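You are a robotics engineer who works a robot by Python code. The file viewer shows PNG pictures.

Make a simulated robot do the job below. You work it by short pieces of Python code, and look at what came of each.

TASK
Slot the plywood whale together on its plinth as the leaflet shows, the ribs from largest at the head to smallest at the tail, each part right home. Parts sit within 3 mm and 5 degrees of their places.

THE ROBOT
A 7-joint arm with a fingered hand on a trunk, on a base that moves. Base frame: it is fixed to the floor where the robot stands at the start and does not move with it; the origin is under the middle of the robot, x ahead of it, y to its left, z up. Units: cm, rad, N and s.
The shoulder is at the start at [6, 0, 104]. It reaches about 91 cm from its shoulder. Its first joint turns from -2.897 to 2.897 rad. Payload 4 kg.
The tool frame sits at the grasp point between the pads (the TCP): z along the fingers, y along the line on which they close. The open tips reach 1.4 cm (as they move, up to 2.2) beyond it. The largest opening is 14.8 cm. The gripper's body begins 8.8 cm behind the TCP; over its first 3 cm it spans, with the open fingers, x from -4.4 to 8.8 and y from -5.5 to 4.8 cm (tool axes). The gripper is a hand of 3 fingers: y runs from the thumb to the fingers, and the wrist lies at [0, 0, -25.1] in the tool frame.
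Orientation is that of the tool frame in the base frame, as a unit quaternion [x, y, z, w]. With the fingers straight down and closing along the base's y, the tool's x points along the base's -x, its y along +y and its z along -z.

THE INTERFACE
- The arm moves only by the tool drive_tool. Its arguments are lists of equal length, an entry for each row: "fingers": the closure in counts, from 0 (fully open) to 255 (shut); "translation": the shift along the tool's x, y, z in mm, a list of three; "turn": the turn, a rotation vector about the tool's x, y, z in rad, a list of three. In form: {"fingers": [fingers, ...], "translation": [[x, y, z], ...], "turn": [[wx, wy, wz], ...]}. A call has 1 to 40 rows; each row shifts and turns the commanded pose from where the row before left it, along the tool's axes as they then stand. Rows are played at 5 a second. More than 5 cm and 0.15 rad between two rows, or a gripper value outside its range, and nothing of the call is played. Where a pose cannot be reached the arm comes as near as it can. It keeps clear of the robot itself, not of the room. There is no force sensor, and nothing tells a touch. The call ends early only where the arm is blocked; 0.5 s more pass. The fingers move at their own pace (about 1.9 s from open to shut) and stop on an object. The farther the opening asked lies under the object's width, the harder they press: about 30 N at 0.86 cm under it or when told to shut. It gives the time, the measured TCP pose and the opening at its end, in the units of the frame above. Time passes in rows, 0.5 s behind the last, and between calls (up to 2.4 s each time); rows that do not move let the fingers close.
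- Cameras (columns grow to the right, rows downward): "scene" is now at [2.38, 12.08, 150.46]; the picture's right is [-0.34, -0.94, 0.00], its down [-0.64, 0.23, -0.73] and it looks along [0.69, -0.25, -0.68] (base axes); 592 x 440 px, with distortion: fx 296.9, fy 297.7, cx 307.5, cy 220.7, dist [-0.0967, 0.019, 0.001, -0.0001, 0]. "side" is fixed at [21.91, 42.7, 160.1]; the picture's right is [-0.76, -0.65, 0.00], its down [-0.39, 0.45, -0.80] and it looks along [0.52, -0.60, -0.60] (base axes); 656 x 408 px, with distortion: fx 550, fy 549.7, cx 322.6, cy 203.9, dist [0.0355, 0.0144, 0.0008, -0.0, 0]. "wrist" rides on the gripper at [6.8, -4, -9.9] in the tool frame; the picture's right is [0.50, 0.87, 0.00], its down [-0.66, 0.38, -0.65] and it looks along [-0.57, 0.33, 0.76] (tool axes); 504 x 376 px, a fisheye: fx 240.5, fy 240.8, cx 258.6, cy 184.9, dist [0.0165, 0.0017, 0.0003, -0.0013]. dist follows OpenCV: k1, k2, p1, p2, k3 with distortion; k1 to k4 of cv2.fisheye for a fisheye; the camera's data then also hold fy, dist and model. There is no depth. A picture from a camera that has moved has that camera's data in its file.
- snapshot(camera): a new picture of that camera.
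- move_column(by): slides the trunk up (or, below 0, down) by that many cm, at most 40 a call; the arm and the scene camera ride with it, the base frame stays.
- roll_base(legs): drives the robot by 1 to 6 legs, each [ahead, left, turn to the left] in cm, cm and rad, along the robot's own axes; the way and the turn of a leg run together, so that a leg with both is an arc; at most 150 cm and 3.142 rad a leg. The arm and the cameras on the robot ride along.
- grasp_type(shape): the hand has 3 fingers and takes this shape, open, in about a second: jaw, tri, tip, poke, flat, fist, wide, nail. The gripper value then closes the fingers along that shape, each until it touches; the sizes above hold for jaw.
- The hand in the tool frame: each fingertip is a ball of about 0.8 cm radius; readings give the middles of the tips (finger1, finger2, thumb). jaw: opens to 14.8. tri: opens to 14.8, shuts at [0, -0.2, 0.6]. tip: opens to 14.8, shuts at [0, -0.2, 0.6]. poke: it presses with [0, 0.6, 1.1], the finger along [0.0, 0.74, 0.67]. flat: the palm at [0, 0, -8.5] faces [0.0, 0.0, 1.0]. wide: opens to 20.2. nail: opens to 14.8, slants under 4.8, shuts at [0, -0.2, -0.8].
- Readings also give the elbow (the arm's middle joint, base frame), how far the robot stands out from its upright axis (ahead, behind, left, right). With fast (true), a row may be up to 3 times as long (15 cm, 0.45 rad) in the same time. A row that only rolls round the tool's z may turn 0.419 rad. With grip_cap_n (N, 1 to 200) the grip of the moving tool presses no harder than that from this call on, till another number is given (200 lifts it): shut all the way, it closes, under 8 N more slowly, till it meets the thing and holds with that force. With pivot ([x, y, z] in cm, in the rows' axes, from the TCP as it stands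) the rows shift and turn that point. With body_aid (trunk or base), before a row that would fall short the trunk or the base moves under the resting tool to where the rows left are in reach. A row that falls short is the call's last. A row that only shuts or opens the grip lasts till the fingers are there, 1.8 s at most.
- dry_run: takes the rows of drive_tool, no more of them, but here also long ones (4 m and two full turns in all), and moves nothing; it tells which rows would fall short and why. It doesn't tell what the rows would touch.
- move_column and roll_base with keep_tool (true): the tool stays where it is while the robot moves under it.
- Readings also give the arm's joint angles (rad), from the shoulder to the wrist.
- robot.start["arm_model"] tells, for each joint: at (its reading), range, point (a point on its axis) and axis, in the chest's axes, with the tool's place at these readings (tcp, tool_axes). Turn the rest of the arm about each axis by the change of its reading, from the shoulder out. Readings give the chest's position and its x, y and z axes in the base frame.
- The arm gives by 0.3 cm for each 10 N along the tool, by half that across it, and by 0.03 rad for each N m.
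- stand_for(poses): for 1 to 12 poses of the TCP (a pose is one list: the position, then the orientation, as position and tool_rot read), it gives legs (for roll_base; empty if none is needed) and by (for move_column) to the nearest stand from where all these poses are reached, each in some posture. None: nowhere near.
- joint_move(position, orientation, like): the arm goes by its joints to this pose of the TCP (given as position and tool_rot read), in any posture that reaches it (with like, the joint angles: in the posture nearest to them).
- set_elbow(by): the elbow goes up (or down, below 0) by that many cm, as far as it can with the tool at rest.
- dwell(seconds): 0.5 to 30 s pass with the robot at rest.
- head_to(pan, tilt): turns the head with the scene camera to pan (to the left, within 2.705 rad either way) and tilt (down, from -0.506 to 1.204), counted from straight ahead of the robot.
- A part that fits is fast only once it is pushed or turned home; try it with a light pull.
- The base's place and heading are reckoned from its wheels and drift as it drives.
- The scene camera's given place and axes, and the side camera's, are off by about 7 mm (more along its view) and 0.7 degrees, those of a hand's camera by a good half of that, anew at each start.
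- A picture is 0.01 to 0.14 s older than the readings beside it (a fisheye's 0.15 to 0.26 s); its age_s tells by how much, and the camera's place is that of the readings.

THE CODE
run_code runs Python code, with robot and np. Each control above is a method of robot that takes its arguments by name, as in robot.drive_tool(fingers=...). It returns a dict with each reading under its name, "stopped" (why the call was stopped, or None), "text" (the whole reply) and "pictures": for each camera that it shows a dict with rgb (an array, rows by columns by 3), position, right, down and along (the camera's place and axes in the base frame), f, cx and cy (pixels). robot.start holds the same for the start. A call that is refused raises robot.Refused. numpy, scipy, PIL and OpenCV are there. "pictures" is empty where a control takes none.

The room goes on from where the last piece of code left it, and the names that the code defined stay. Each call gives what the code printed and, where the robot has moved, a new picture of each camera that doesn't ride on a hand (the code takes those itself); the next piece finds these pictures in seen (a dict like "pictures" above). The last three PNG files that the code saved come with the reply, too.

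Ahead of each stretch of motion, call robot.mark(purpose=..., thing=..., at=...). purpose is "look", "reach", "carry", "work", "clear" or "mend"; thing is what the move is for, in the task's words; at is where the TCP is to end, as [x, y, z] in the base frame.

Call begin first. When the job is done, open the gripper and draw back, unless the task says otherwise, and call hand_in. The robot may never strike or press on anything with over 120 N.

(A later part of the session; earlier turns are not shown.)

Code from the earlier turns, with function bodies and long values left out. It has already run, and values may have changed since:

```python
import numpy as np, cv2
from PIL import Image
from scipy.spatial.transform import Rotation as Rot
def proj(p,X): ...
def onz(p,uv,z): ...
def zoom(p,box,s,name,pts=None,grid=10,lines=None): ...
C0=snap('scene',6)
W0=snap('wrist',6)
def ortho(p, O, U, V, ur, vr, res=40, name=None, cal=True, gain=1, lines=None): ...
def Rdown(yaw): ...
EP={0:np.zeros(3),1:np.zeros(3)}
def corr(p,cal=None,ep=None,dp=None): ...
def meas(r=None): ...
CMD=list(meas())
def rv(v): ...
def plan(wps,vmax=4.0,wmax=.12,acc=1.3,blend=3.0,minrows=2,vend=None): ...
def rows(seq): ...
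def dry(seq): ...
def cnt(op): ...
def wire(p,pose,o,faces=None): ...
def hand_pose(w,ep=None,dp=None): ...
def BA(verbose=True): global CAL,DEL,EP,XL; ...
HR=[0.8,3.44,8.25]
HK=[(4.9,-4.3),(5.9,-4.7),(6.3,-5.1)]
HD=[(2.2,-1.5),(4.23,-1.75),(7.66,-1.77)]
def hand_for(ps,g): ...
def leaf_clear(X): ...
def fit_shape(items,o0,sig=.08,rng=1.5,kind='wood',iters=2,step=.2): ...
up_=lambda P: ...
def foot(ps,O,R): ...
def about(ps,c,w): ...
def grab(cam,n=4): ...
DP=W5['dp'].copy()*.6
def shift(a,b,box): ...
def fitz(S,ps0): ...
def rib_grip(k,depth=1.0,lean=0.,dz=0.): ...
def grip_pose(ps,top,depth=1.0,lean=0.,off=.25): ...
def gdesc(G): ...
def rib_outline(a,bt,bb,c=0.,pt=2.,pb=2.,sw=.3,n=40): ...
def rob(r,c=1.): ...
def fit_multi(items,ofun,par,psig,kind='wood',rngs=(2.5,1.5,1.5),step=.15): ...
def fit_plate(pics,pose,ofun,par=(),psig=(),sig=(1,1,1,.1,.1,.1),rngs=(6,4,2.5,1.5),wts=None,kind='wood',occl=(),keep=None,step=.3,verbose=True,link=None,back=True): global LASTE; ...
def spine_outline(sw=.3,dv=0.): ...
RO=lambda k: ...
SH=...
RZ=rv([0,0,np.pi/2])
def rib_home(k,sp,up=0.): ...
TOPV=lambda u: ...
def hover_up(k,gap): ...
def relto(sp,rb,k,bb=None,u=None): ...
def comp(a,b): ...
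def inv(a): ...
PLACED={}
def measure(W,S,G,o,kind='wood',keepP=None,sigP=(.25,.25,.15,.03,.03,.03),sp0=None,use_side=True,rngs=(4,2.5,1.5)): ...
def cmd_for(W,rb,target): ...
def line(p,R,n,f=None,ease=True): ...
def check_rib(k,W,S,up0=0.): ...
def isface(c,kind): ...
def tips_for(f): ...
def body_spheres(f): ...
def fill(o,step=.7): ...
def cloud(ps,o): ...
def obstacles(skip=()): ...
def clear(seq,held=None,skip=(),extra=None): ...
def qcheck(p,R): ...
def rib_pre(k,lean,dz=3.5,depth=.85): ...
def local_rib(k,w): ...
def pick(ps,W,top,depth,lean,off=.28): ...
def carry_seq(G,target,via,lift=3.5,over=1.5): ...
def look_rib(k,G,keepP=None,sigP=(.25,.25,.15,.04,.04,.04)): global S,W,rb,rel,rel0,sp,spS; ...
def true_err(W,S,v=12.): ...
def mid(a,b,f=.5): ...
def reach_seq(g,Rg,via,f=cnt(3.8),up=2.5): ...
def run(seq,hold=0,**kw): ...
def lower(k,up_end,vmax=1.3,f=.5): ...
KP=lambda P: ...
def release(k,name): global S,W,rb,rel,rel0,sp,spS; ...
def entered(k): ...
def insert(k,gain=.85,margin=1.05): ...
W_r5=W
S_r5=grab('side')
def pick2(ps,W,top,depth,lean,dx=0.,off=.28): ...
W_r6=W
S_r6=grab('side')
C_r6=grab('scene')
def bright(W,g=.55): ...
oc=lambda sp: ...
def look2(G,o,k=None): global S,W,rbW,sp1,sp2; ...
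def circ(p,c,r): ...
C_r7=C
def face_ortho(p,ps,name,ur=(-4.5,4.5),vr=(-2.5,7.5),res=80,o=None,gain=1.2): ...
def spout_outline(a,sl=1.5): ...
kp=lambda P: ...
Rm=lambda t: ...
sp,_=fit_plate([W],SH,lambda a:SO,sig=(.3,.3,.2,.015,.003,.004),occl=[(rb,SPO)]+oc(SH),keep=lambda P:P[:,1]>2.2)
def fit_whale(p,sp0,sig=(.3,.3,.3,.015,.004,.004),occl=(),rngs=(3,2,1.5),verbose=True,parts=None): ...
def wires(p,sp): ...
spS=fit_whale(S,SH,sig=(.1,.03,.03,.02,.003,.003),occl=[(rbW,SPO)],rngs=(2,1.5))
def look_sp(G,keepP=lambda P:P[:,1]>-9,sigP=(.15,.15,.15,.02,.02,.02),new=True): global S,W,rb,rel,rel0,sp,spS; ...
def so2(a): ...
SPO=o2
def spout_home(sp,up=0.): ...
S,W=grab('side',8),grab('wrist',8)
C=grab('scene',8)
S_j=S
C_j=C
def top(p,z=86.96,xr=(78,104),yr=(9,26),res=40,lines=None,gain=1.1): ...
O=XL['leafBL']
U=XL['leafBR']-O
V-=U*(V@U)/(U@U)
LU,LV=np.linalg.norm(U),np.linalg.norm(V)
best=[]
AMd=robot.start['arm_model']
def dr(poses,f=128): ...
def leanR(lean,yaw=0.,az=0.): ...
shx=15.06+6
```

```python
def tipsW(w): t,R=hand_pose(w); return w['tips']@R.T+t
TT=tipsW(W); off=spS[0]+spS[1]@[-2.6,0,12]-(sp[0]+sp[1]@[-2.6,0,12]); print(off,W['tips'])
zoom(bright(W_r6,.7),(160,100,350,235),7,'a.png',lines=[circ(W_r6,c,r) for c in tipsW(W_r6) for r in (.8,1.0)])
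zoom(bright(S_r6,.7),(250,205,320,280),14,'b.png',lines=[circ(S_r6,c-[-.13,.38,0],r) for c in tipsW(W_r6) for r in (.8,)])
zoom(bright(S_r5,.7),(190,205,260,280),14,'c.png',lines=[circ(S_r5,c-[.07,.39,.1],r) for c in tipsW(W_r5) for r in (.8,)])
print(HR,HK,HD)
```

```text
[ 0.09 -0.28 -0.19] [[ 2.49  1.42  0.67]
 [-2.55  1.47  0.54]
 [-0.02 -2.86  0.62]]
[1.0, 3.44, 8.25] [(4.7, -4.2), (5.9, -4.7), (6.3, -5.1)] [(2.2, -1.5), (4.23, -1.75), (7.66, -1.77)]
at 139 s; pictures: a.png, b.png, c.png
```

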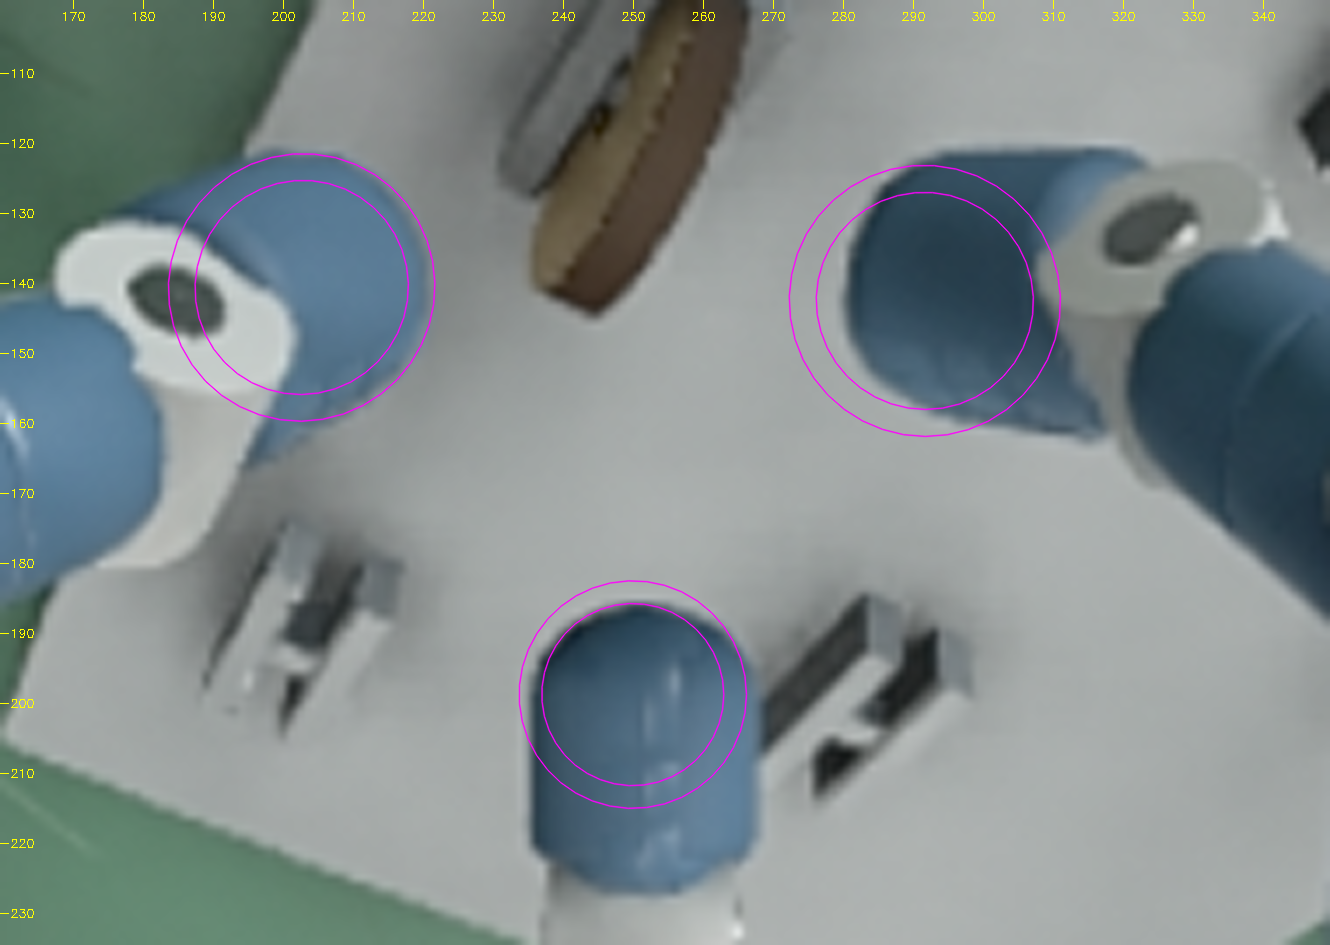

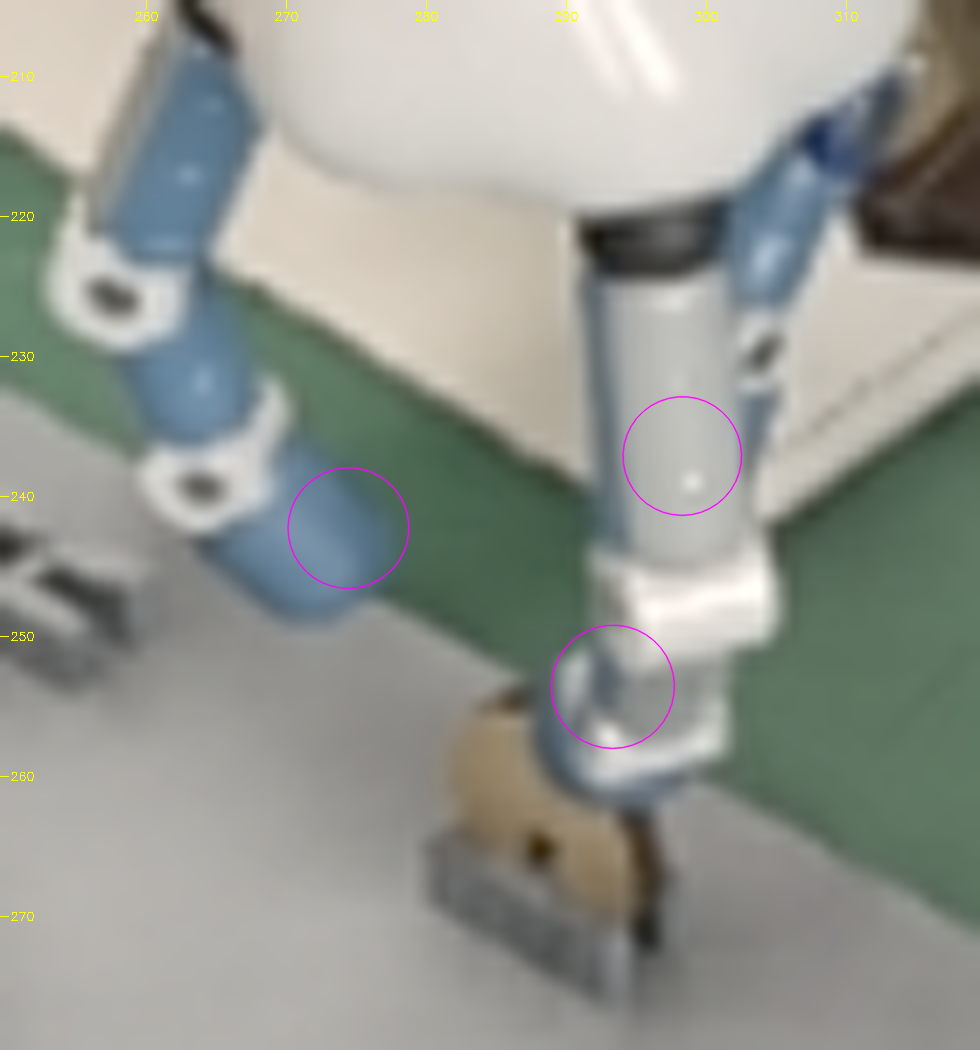

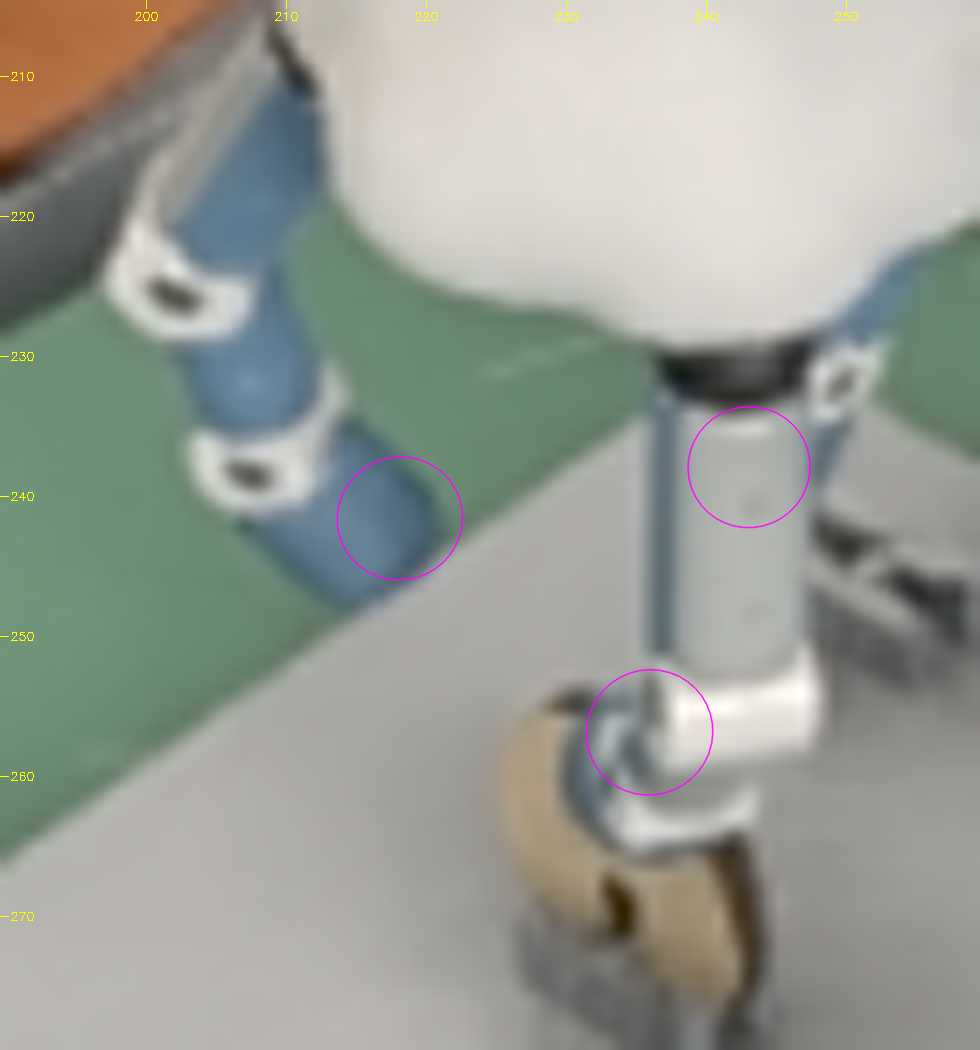

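```python
print(robot.start['text'][:1500] if 'text' in robot.start else robot.start.keys())
print(EP)
zoom(bright(C0,.6),(0,0,592,440),2,'a.png'); zoom(bright(C0,.5),(0,300,300,440),4,'b.png'); zoom(bright(W0,.6),(0,0,504,376),2,'c.png')
```

```text
t: 0.0
position: [34.85, -18.31, 111.33]
tool_rot: [0.0, 1.0, 0.0, 0.0]
opening: 14.82
shape: jaw
fingertips: [[7.09, 4.17, 0.59], [-7.06, 4.15, 0.61], [0.07, -8.25, 0.67]]
joint angles: [-0.689, -0.154, -1.124, 1.782, -0.14, 1.429, -1.983]
elbow: [5.13, -4.63, 137.47]
trunk travel left (down, up): [-47.5, 11.5]
robot x, y, heading: [-0.29, -0.28, -0.004]
stands out: [43.2, 28.5, 31.4, 27.4]
chest position: [-0.03, -0.02, 103.89]
chest axes: [[1.0, 0.0, 0.0], [0.0, 1.0, 0.0], [0.0, 0.0, 1.0]]
head pan, tilt: [-0.346, 0.747]
{0: array([-0.2 ,  0.47,  0.  ]), 1: array([0., 0., 0.])}
at 139 s; pictures: a.png, b.png, c.png
```

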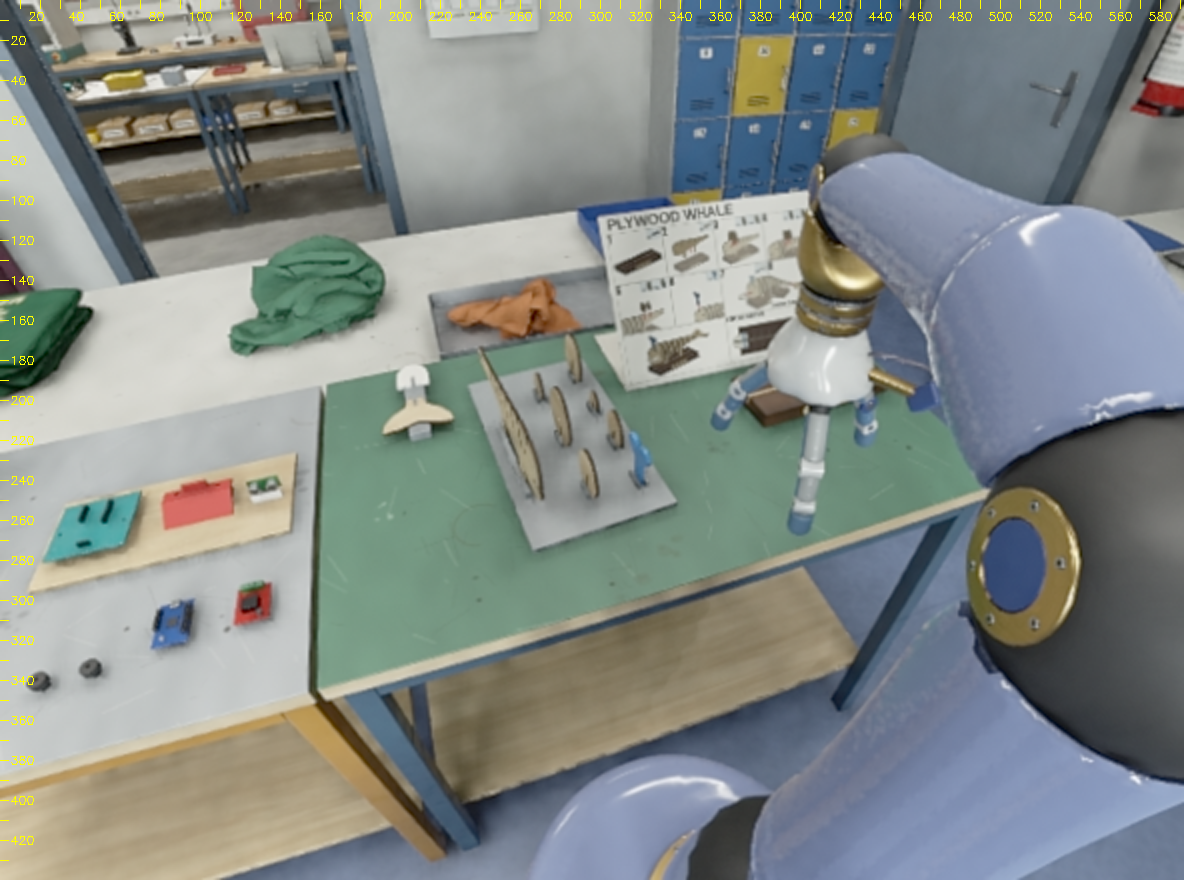

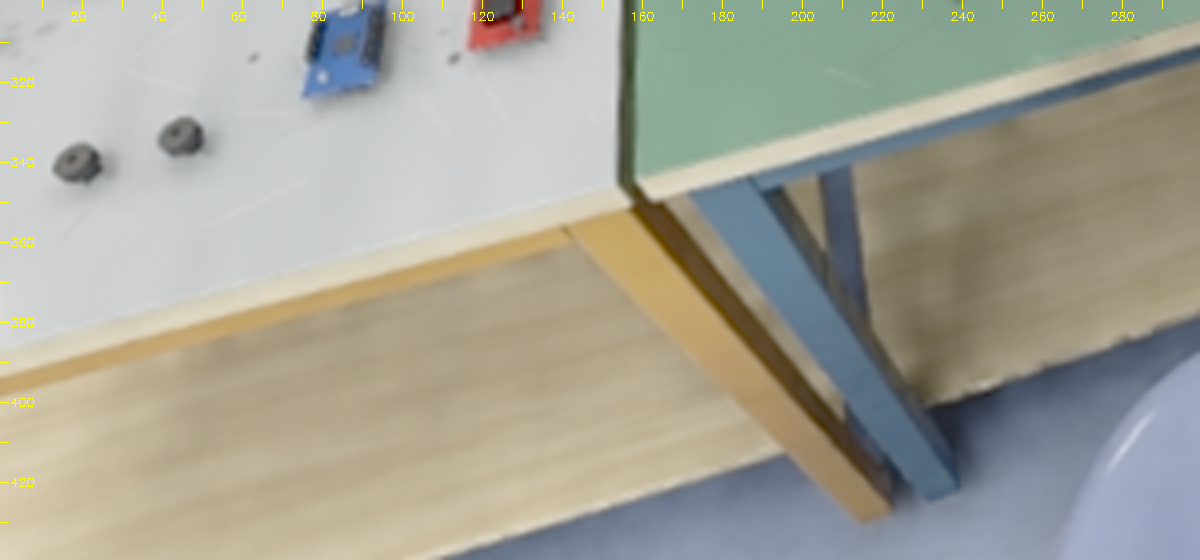

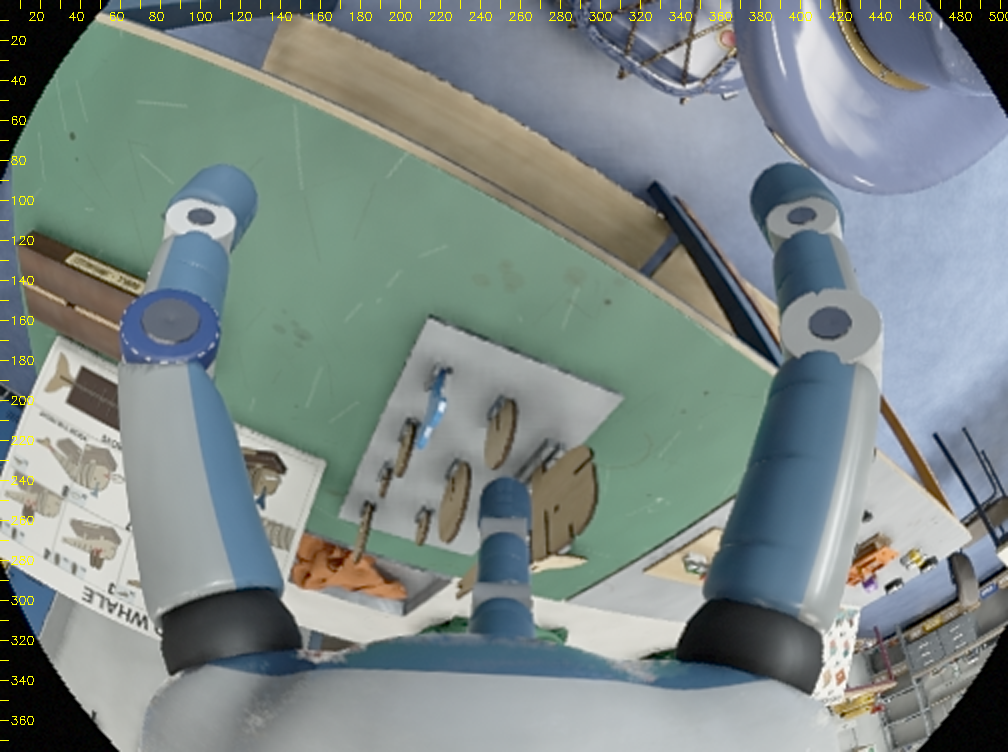

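```python
q=corr(C0)
print('blue foot',onz(q,np.array([[231,424.5],[239,421.5]]),0).round(1)); print('orange foot',onz(q,np.array([[215,430],[222,427.]]),0).round(1))
print('table edge',onz(q,np.array([[158.5,343.5],[280,307.5],[154,345.],[0,385]]),84.88).round(1))
print('leg top',onz(q,np.array([[172,348],[187,344.5],[140,356],[157,352]]),79).round(1))
for z in (18,22,26): print('shelf',z,onz(q,np.array([[231,401],[299,378.]]),z).round(1))
ims=[ortho(W0,[0,0,z],[1,0,0],[0,1,0],(-10,60),(-40,45),8,None,gain=1.6) for z in (10,25)]
Image.fromarray(np.hstack(ims)).save('a.png')
zoom(bright(W0,.6),(260,0,420,110),8,'b.png')
```

```text
blue foot [[43.8 33.6  0. ]
 [43.9 30.   0. ]]
orange foot [[44.  40.7  0. ]
 [44.1 37.5  0. ]]
table edge [[42.1 34.4 84.9]
 [41.8  5.1 84.9]
 [42.1 35.5 84.9]
 [43.2 69.1 84.9]]
leg top [[43.4 33.2 79. ]
 [43.1 29.5 79. ]
 [43.8 41.  79. ]
 [43.5 36.9 79. ]]
shelf 18 [[47.4 29.4 18. ]
 [46.8  0.3 18. ]]
shelf 22 [[46.  28.8 22. ]
 [45.4  0.6 22. ]]
shelf 26 [[44.7 28.3 26. ]
 [44.1  1.  26. ]]
at 139 s; pictures: a.png, b.png
```

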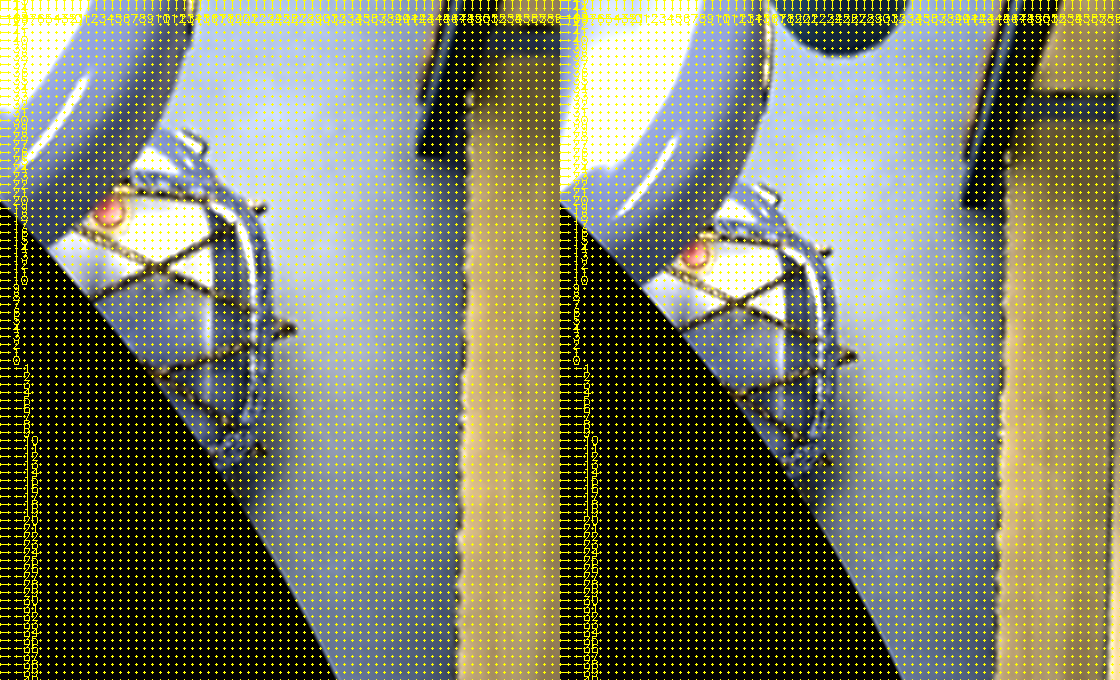

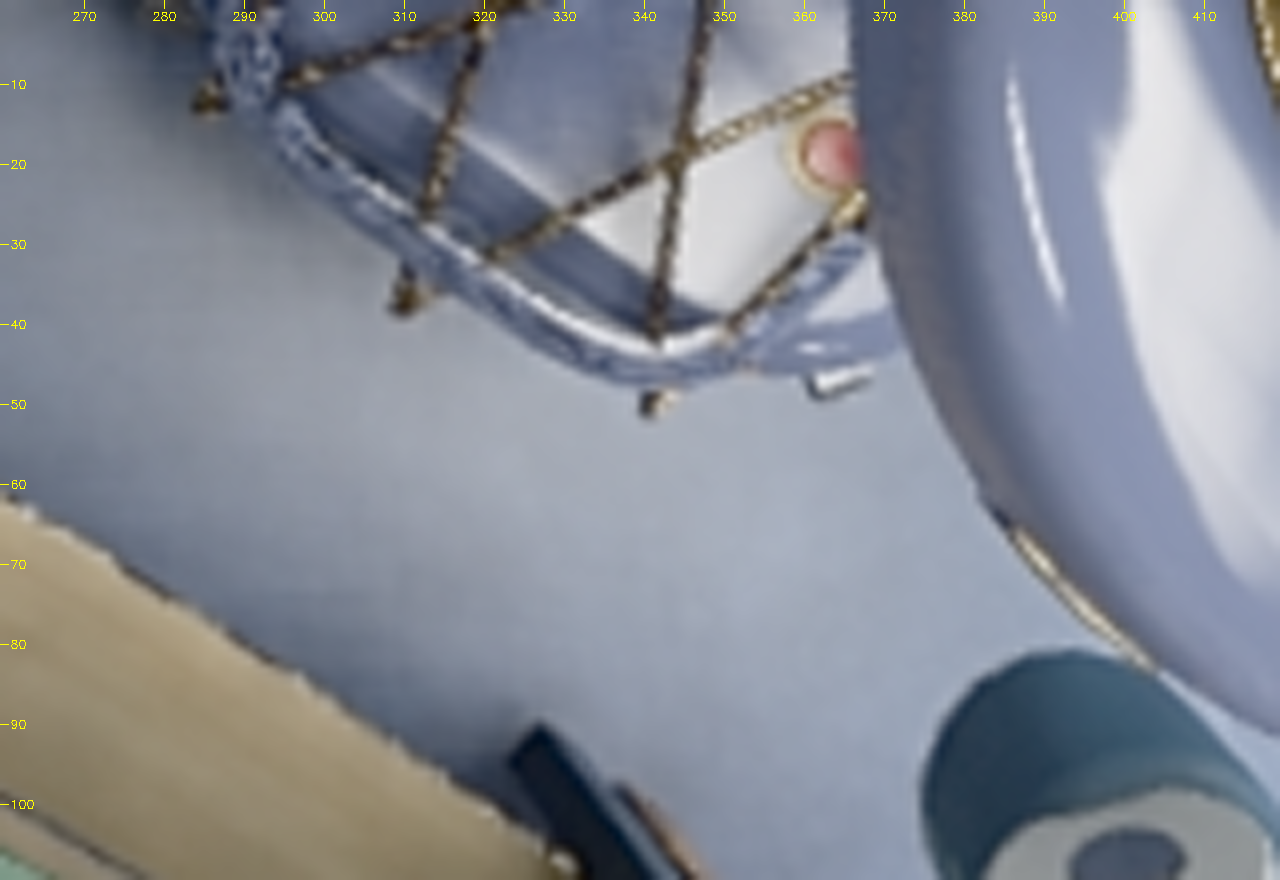

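```python
def sym_outline(R_,zc,sl):
    R_=[[.31,0],[.31,-sl+.12],[.42,-sl]]+R_
    return np.array([[-x,z] for x,z in R_]+[[0,zc]]+R_[::-1],float)
def jaw_outline(a):
    sl,w0,w1,z1,w2,z2,w3,z3,w4,z4,zc=a
    return sym_outline([[w0,-sl],[w1,z1],[w2,z2],[w3,z3],[w4,z4]],zc,sl)
def fluke_outline(a):
    sl,w0,w1,z1,w2,z2,w3,z3,w4,z4,w5,z5,zc=a
    return sym_outline([[w0,-sl],[w1,z1],[w2,z2],[w3,z3],[w4,z4],[w5,z5]],zc,sl)
RJ=np.array([[0,0,1.],[1,0,0],[0,1,0]]); RF=np.array([[0,0,-1.],[-1,0,0],[0,1,0]])
J0=[np.array([96.9,17.25,86.66]),rv([0,0,np.radians(-1.5)])@RJ]; F0=[np.array([87.85,17.45,86.66]),rv([0,0,np.radians(-1.8)])@RF]
ja=np.array([2.7,2.9,2.85,.5,2.55,1.7,2.05,2.6,1.2,3.35,3.75]); fa=np.array([2.25,1.2,1.8,0,4.15,1.85,5.5,3.85,5.8,5.6,2.9,5.0,4.3])
sg=np.array([.3,.02,.3,.002,.03,.002]); allk=lambda P:P[:,1]>-99
(JS,JC),ja=fit_multi([(S_j,J0,allk,sg),(C_j,J0,allk,sg)],jaw_outline,ja,np.full(11,.2),kind='white',rngs=(2,1.5,1.5),step=.12)
(FS,FC),fa=fit_multi([(S_j,F0,allk,sg),(C_j,F0,allk,sg)],fluke_outline,fa,np.full(13,.2),kind='wood',rngs=(2,1.5,1.5),step=.12)
JO=jaw_outline(ja); FO=fluke_outline(fa)
def fdesc(ps): z=ps[1][:,2]; y=ps[1][:,1]; return np.round(ps[0],2),'az',round(np.degrees(np.arctan2(z[1],z[0])),2),'pitch',round(np.degrees(np.arcsin(z[2])),2),'roll',round(np.degrees(np.arcsin(ps[1][2,0])),2)
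print(fdesc(JS),fdesc(JC),fdesc(FS),fdesc(FC))
zoom(S_j,(70,275,190,375),11,'a.png',lines=wire(S_j,JS,JO)+wire(S_j,FS,FO))
def centroid(o): x,y=o.T; c=x*np.roll(y,-1)-np.roll(x,-1)*y; A=c.sum()/2; return abs(A),((y+np.roll(y,-1))*c).sum()/6/A
print(centroid(JO),centroid(FO))
zoom(S_j,(220,235,360,350),10,'b.png')
```

```text
par [2.69 2.85 2.82 0.53 2.54 1.67 2.06 2.65 1.22 3.48 3.71] cost 24.01798402994258
par [ 2.18  1.18  1.84 -0.03  4.23  1.83  5.51  3.8   5.82  5.69  2.91  5.27  4.23] cost 27.327409999656513
(array([96.92, 17.22, 86.66]), 'az', np.float64(-1.59), 'pitch', np.float64(0.01), 'roll', np.float64(0.0)) (array([96.88, 17.18, 86.66]), 'az', np.float64(-1.98), 'pitch', np.float64(-0.0), 'roll', np.float64(0.01)) (array([87.84, 17.46, 86.66]), 'az', np.float64(178.3), 'pitch', np.float64(0.01), 'roll', np.float64(-0.0)) (array([87.81, 17.47, 86.66]), 'az', np.float64(178.61), 'pitch', np.float64(-0.02), 'roll', np.float64(-0.01))
(np.float64(30.199314881647524), np.float64(0.26791908975005985)) (np.float64(50.35159507505446), np.float64(2.5428268007626187))
at 139 s; pictures: a.png, b.png
```

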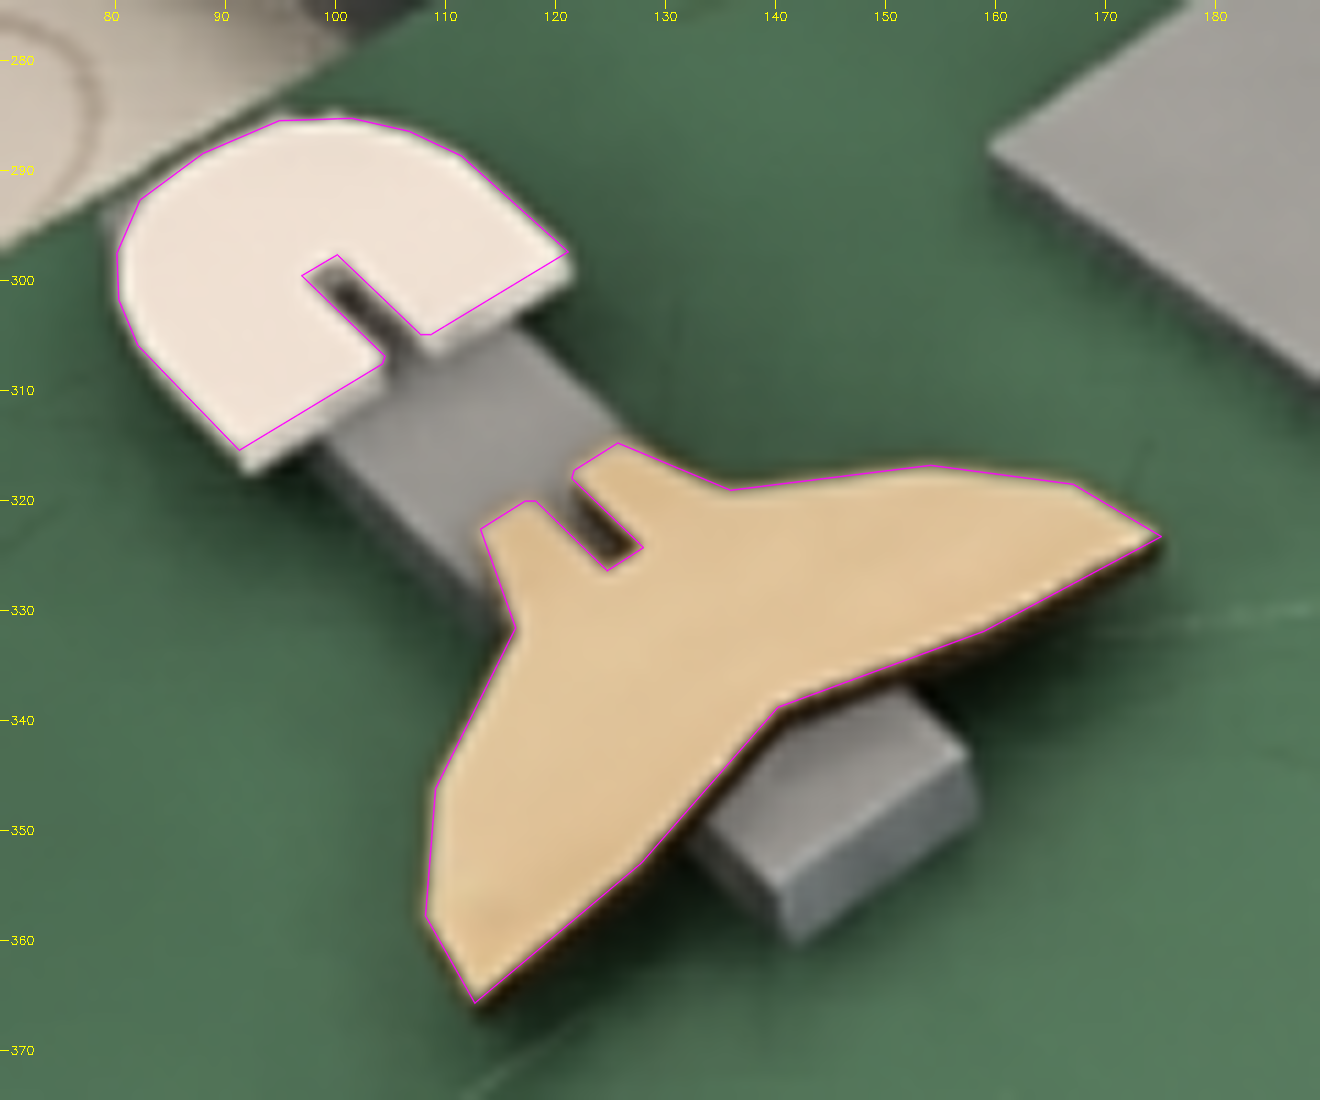

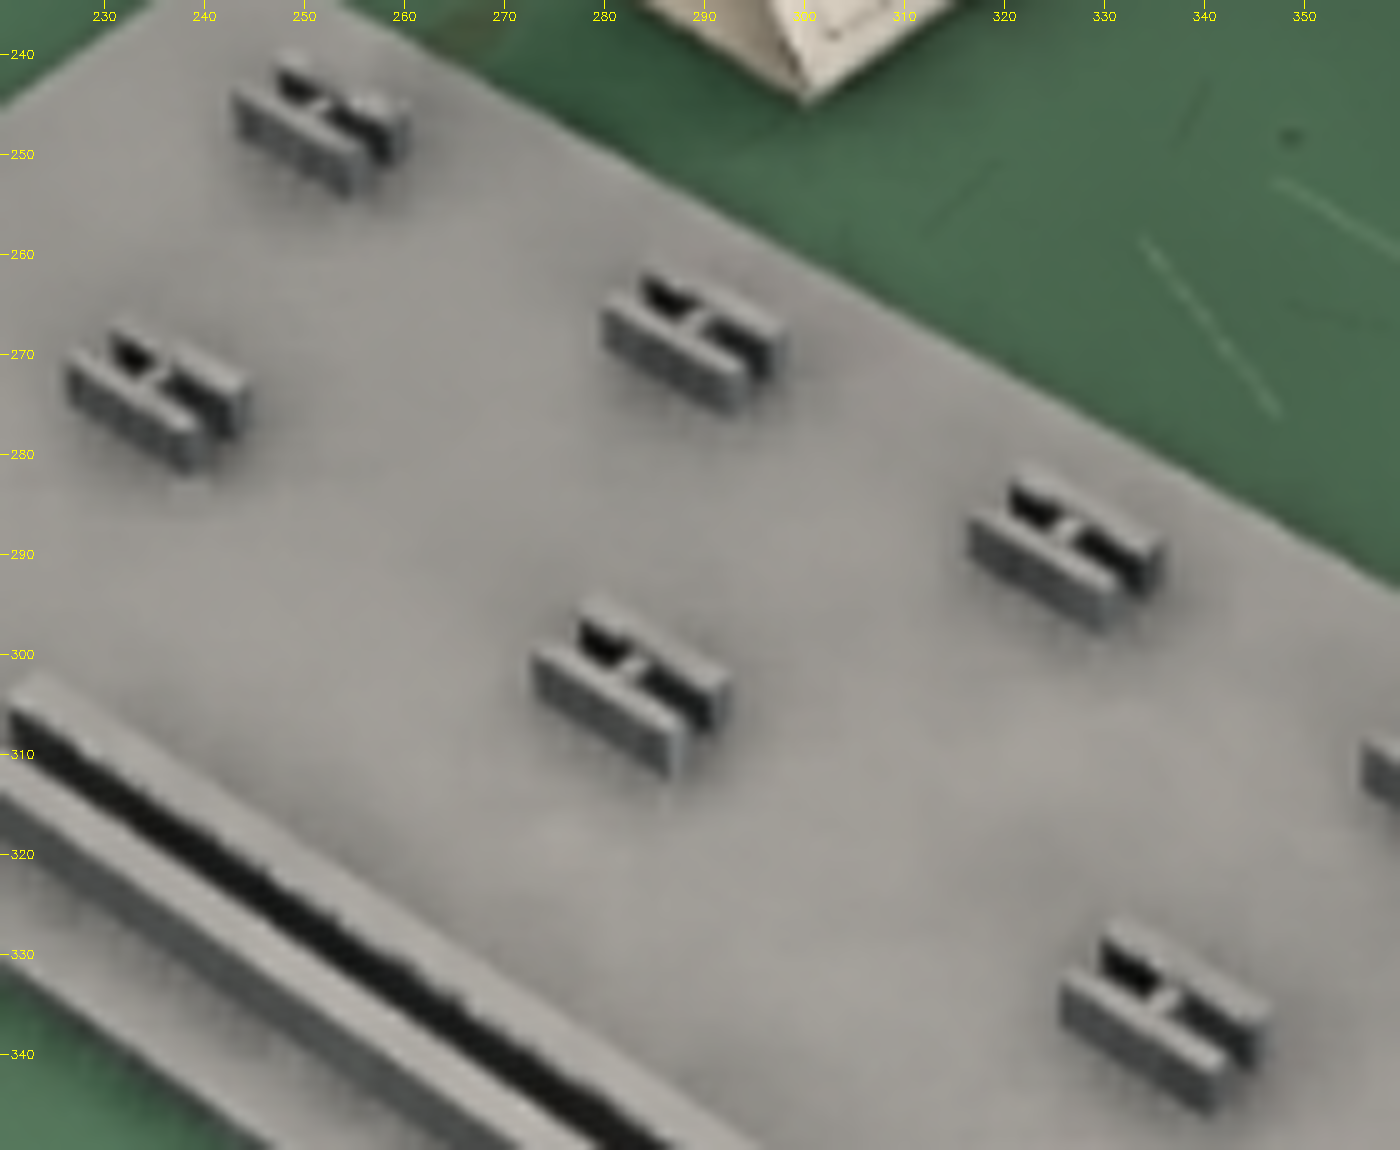

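```python
p0,R0=CMD
seq=plan([(p0+[0,0,4.2],R0,cnt(4.6))],vmax=2.2,acc=1.0); clear(seq)
robot.mark(purpose='clear',thing='spout',at=(p0+[0,0,4.2]).tolist())
run(seq)
robot.mark(purpose='reach',thing='jaw',at=[98.0,17.2,88.4])
LAST=robot.roll_base(legs=[[1.0,34.8,0.]]); CMD=list(meas()); print(LAST['text'])
CUR=2; EP[2]=np.zeros(3)
S,C,W=grab('side',6),grab('scene',6),grab('wrist',6)
zoom(C,(0,0,592,440),2,'a.png'); zoom(W,(0,0,504,376),2,'b.png')
```

```text
clearance (cm,row): {'spine': (3.0, 0), 'placed1': (3.3, 0), 'placed2': (5.9, 0), 'placedspout': (0.5, 0)} lowest z 103.1
t 140.7 pos [ 69.31 -38.   108.56] err [-0.2  -0.08  0.04] rot err [-0.15 -0.06 -0.05] open 4.5 stopped None
 tips [[2.63, 1.51, 0.66], [-2.65, 1.52, 0.59], [0.05, -3.06, 0.63]] q [-0.298, 0.611, -0.862, 1.482, 0.468, 1.26, -2.229] chest [15.19, -24.62, 113.84]
t: 143.5
position: [70.26, -3.74, 108.51]
tool_rot: [-0.024, 1.0, -0.005, 0.002]
opening: 4.5
shape: jaw
fingertips: [[2.63, 1.51, 0.66], [-2.65, 1.52, 0.59], [0.05, -3.06, 0.63]]
joint angles: [-0.298, 0.611, -0.862, 1.482, 0.468, 1.26, -2.229]
elbow: [43.25, 13.43, 140.02]
trunk travel left (down, up): [-57.4, 1.6]
robot x, y, heading: [16.07, 10.04, 0.006]
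stands out: [60.5, 32.0, 32.2, 32.0]
chest position: [16.11, 9.68, 113.82]
chest axes: [[1.0, 0.0045, 0.0], [-0.0045, 1.0, -0.0002], [0.0, 0.0002, 1.0]]
head pan, tilt: [-0.346, 0.747]
at 144 s; pictures: scene, side, a.png, b.png
```

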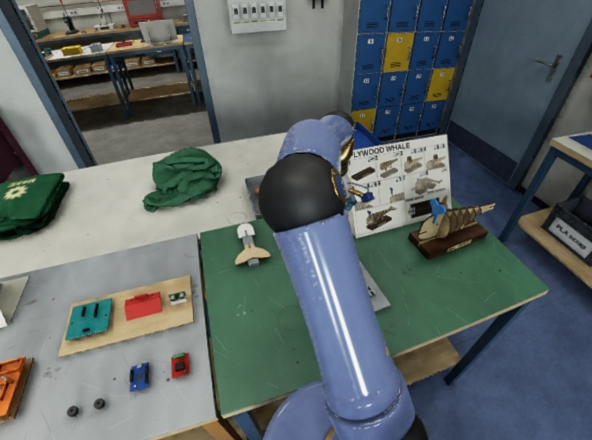

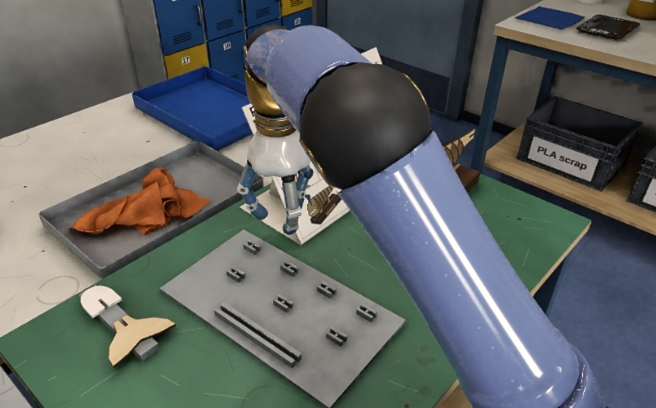

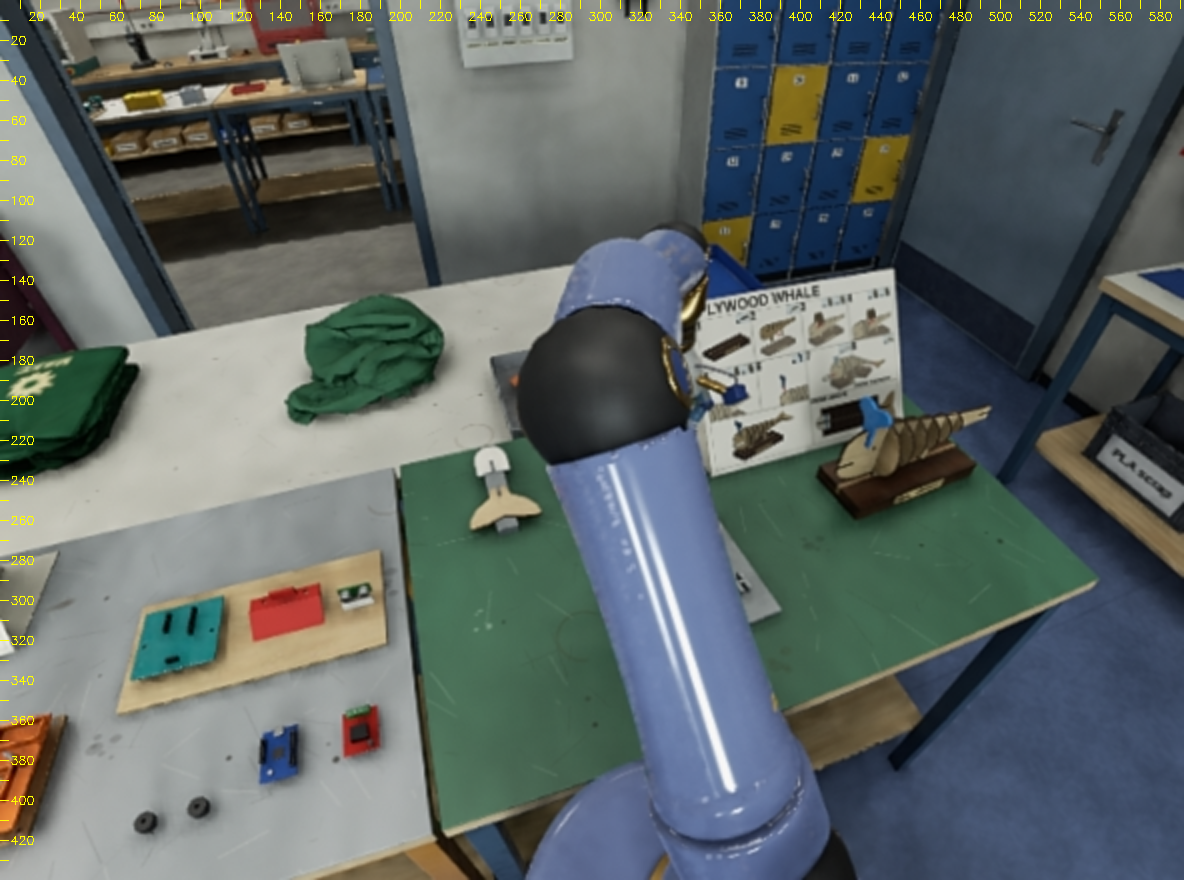

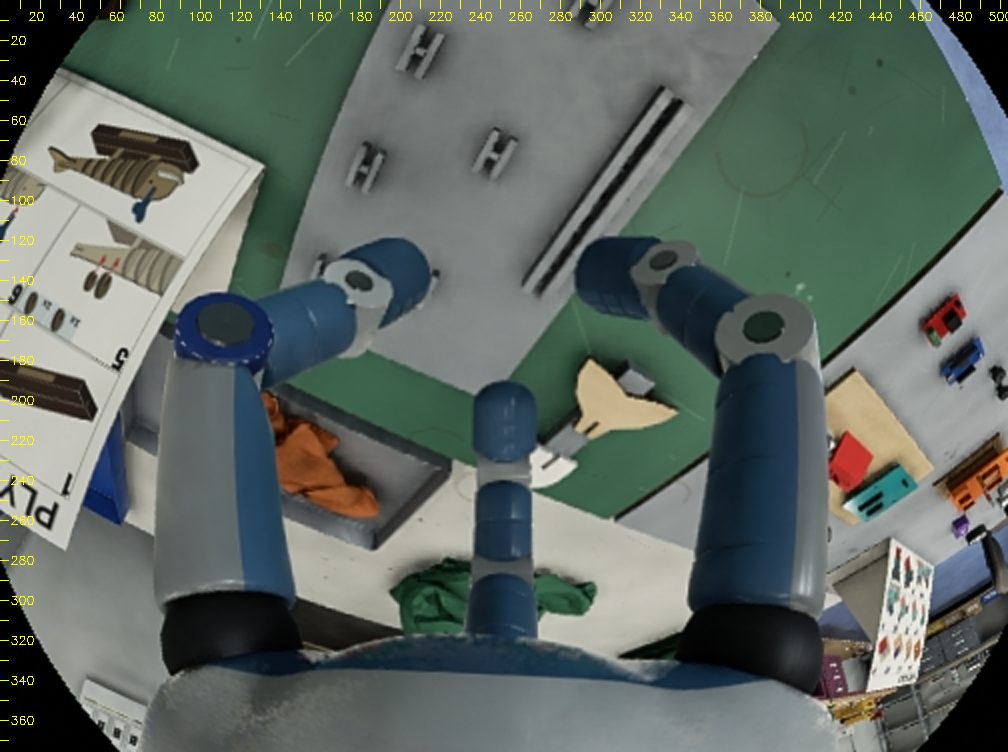

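```python
S_k,C_k,W_k=S,C,W
sgf=(1,.01,1,.001,.03,.001)
for nm,p in (('scene',C),('wrist',W)):
    a,_=fit_plate([p],FS,lambda a:FO,sig=sgf,rngs=(5,3,2,1.5),step=.15,verbose=False); print(nm,'fluke',fdesc(a),len(LASTE[0][0]))
    a,_=fit_plate([p],JS,lambda a:JO,sig=sgf,rngs=(5,3,2,1.5),step=.15,kind='white',verbose=False); print(nm,'jaw',fdesc(a),len(LASTE[0][0]))
fit_whale(C,SH,sig=(1,1,.02,.003,.003,.01),rngs=(4,2.5,1.5))
sv=PLACED.pop('spout'); fit_whale(C_r6 if False else C_r7,SH,sig=(1,1,.02,.003,.003,.01),rngs=(3,2,1.5)); s6=PLACED.pop(6); fit_whale(C_r6,SH,sig=(1,1,.02,.003,.003,.01),rngs=(3,2,1.5)); PLACED[6]=s6; PLACED['spout']=sv
hol=lambda p,z:ortho(p,[0,0,z],[1,0,0],[0,1,0],(64,76),(-15,-1),60,None,gain=1.5)
Image.fromarray(np.hstack([hol(S,86.9),hol(W,86.9)])).save('a.png')
```

```text
scene fluke (array([87.92, 16.94, 86.66]), 'az', np.float64(178.03), 'pitch', np.float64(0.01), 'roll', np.float64(-0.0)) 270
scene jaw (array([96.94, 16.71, 86.66]), 'az', np.float64(-1.53), 'pitch', np.float64(0.01), 'roll', np.float64(0.0)) 210
wrist fluke (array([87.89, 17.36, 86.66]), 'az', np.float64(178.45), 'pitch', np.float64(0.01), 'roll', np.float64(-0.0)) 289
wrist jaw (array([96.88, 17.07, 86.66]), 'az', np.float64(-0.89), 'pitch', np.float64(0.01), 'roll', np.float64(0.01)) 138
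([69.6, -41.47, 86.38], 'ypr', [-87.64, -0.27, 0.22]) sd [0.04 0.04 0.02] [0.16 0.13 0.12] [(369, 0.17), (63, 0.32), (46, 0.16), (33, 0.19), (38, 0.23), (28, 0.14), (15, 0.4)]
([69.46, -40.97, 86.37], 'ypr', [-87.61, -0.24, 0.34]) sd [0.05 0.04 0.02] [0.16 0.16 0.15] [(222, 0.22), (38, 0.32)]
([69.42, -41.03, 86.37], 'ypr', [-87.45, -0.14, 0.29]) sd [0.03 0.04 0.02] [0.16 0.13 0.12] [(461, 0.24), (89, 0.14), (87, 0.18), (68, 0.19), (49, 0.21), (44, 0.19)]
at 144 s; pictures: a.png
```

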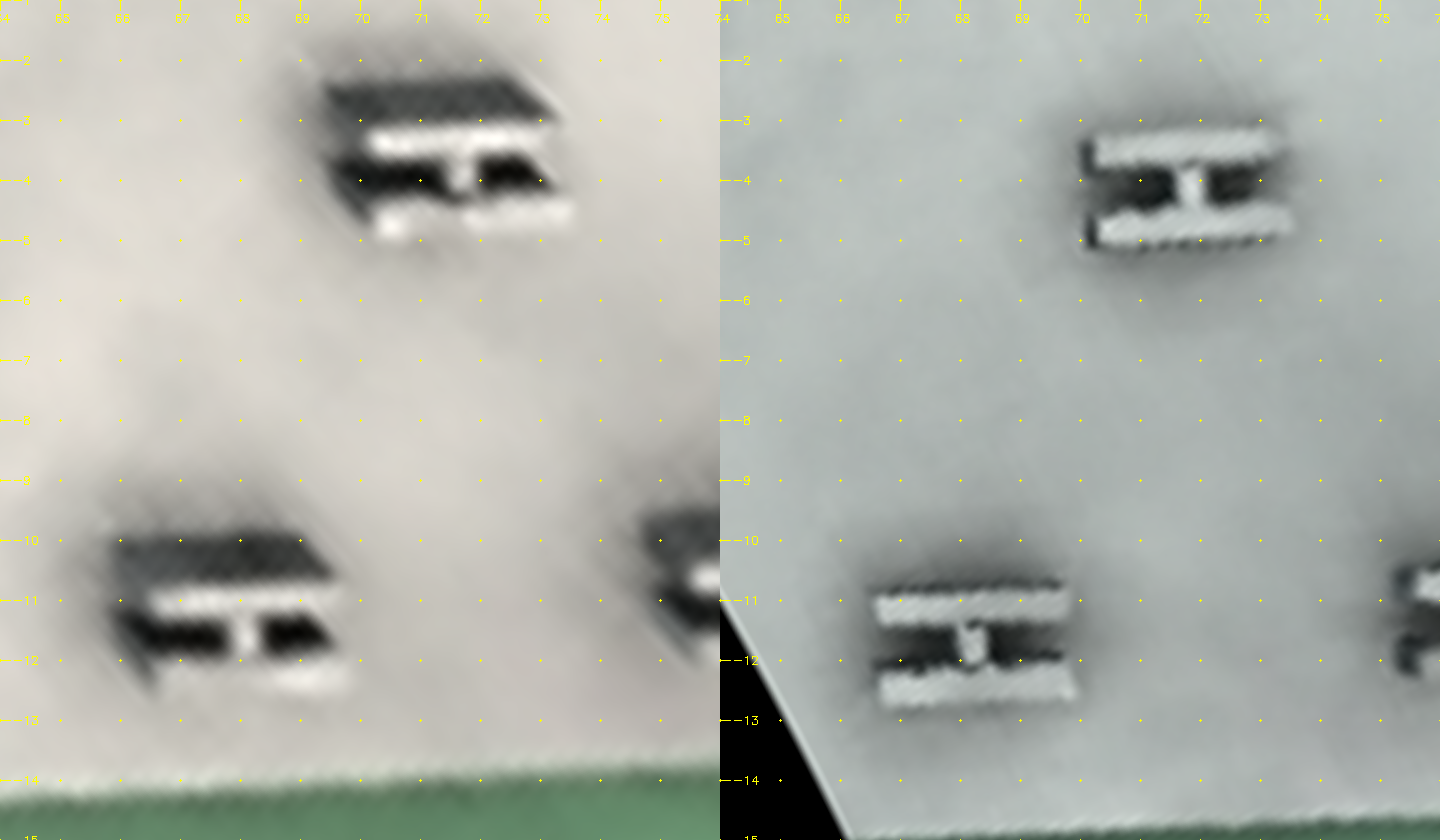

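```python
DPT=np.array([.05,-.1,0]); SPOFF=np.array([.05,-.25,0])
BZ=.92; BR=.37
def balls(tips):
    T=np.array(tips,float).copy(); r=np.hypot(T[:,0],T[:,1]); T[:,:2]*=((r+BR)/r)[:,None]; T[:,2]+=BZ-.6; return T
def hand_spheres(tips):
    S_=[]
    for tp in tips:
        r=np.hypot(*tp[:2]); d=tp[:2]/r
        J=[(3.6,-9.3),[np.interp(r,HR,[k_[j] for k_ in HK]) for j in (0,1)],[np.interp(r,HR,[k_[j] for k_ in HD]) for j in (0,1)],(r+BR,tp[2]+BZ-.6)]
        J=[np.r_[d*a,b] for a,b in J]
        for a,b in zip(J[:-1],J[1:]):
            for t in np.linspace(0,1,10): S_.append(np.r_[a+(b-a)*t,1.05])
        S_.append(np.r_[J[1],1.5]); S_.append(np.r_[J[2],1.25])
    return np.array(S_)
D1=np.array([np.cos(np.pi/6),np.sin(np.pi/6),0])
def side_grip(ps,lean,zj=0.,dy=0.,rb=4.43):
    t,R=ps; th=np.radians(lean); zt=-R[:,1]*np.cos(th)+R[:,2]*np.sin(th); d=R[:,2]*np.cos(th)+R[:,1]*np.sin(th); e=np.cross(zt,d)
    Rh=np.c_[d*D1[0]-e*D1[1],d*D1[1]+e*D1[0],zt]
    return t+R@[0,dy,zj]-Rh@(-D1*rb/2+[0,0,BZ]),Rh
JW=[JS[0]+DPT,JS[1]]
gp,gR=side_grip(JW,30,-.3,-.05); gp=gp-DP[:3]; g=gp-gR[:,2]*3.5; print(gp,g,np.degrees(Rot.from_matrix(gR@CMD[1].T).as_rotvec()))
p0,R0=CMD; Rm=lambda t:rv(t*Rot.from_matrix(gR@R0.T).as_rotvec())@R0
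f=cnt(8.6)
seq=plan([(np.array([82,9,104.]),Rm(.55),f,10),(g-gR[:,2]*3,gR,f,3),(g,gR,f)],vmax=3.6,wmax=.145,acc=1.3)
ex={'jaw':cloud(JW,JO),'fluke':cloud(FS,FO)}
dry(seq); clear(seq,extra=ex); r=dry(seq+[(gp,gR,f)])
print(qcheck(g,gR),qcheck(gp,gR))
ortho(S_j,[0,0,88.4],[1,0,0],[0,1,0],(94,112),(4,22),50,'a.png',gain=1.3);
```

```text
[98.16 17.   88.45] [96.41 17.05 91.48] [  40.36  -10.92 -149.63]
22 rows: every row is in reach
fingertips at the last pose, as now bent (base frame): [[99.4, 16.9, 92.5], [95.4, 14.4, 90.2], [95.5, 19.6, 90.2]]
clearance (cm,row): {'jaw': (1.9, 21), 'fluke': (4.9, 21)} lowest z 88.3
23 rows: every row is in reach
fingertips at the last pose, as now bent (base frame): [[101.2, 16.9, 89.5], [97.1, 14.3, 87.2], [97.3, 19.5, 87.2]]
(array([-0.48,  1.3 , -0.93,  0.93,  1.11,  0.76,  0.73]), np.float64(0.0)) (array([-0.4 ,  1.4 , -0.91,  0.75,  1.06,  0.76,  0.82]), np.float64(0.0))
at 144 s; pictures: scene, side, a.png
```

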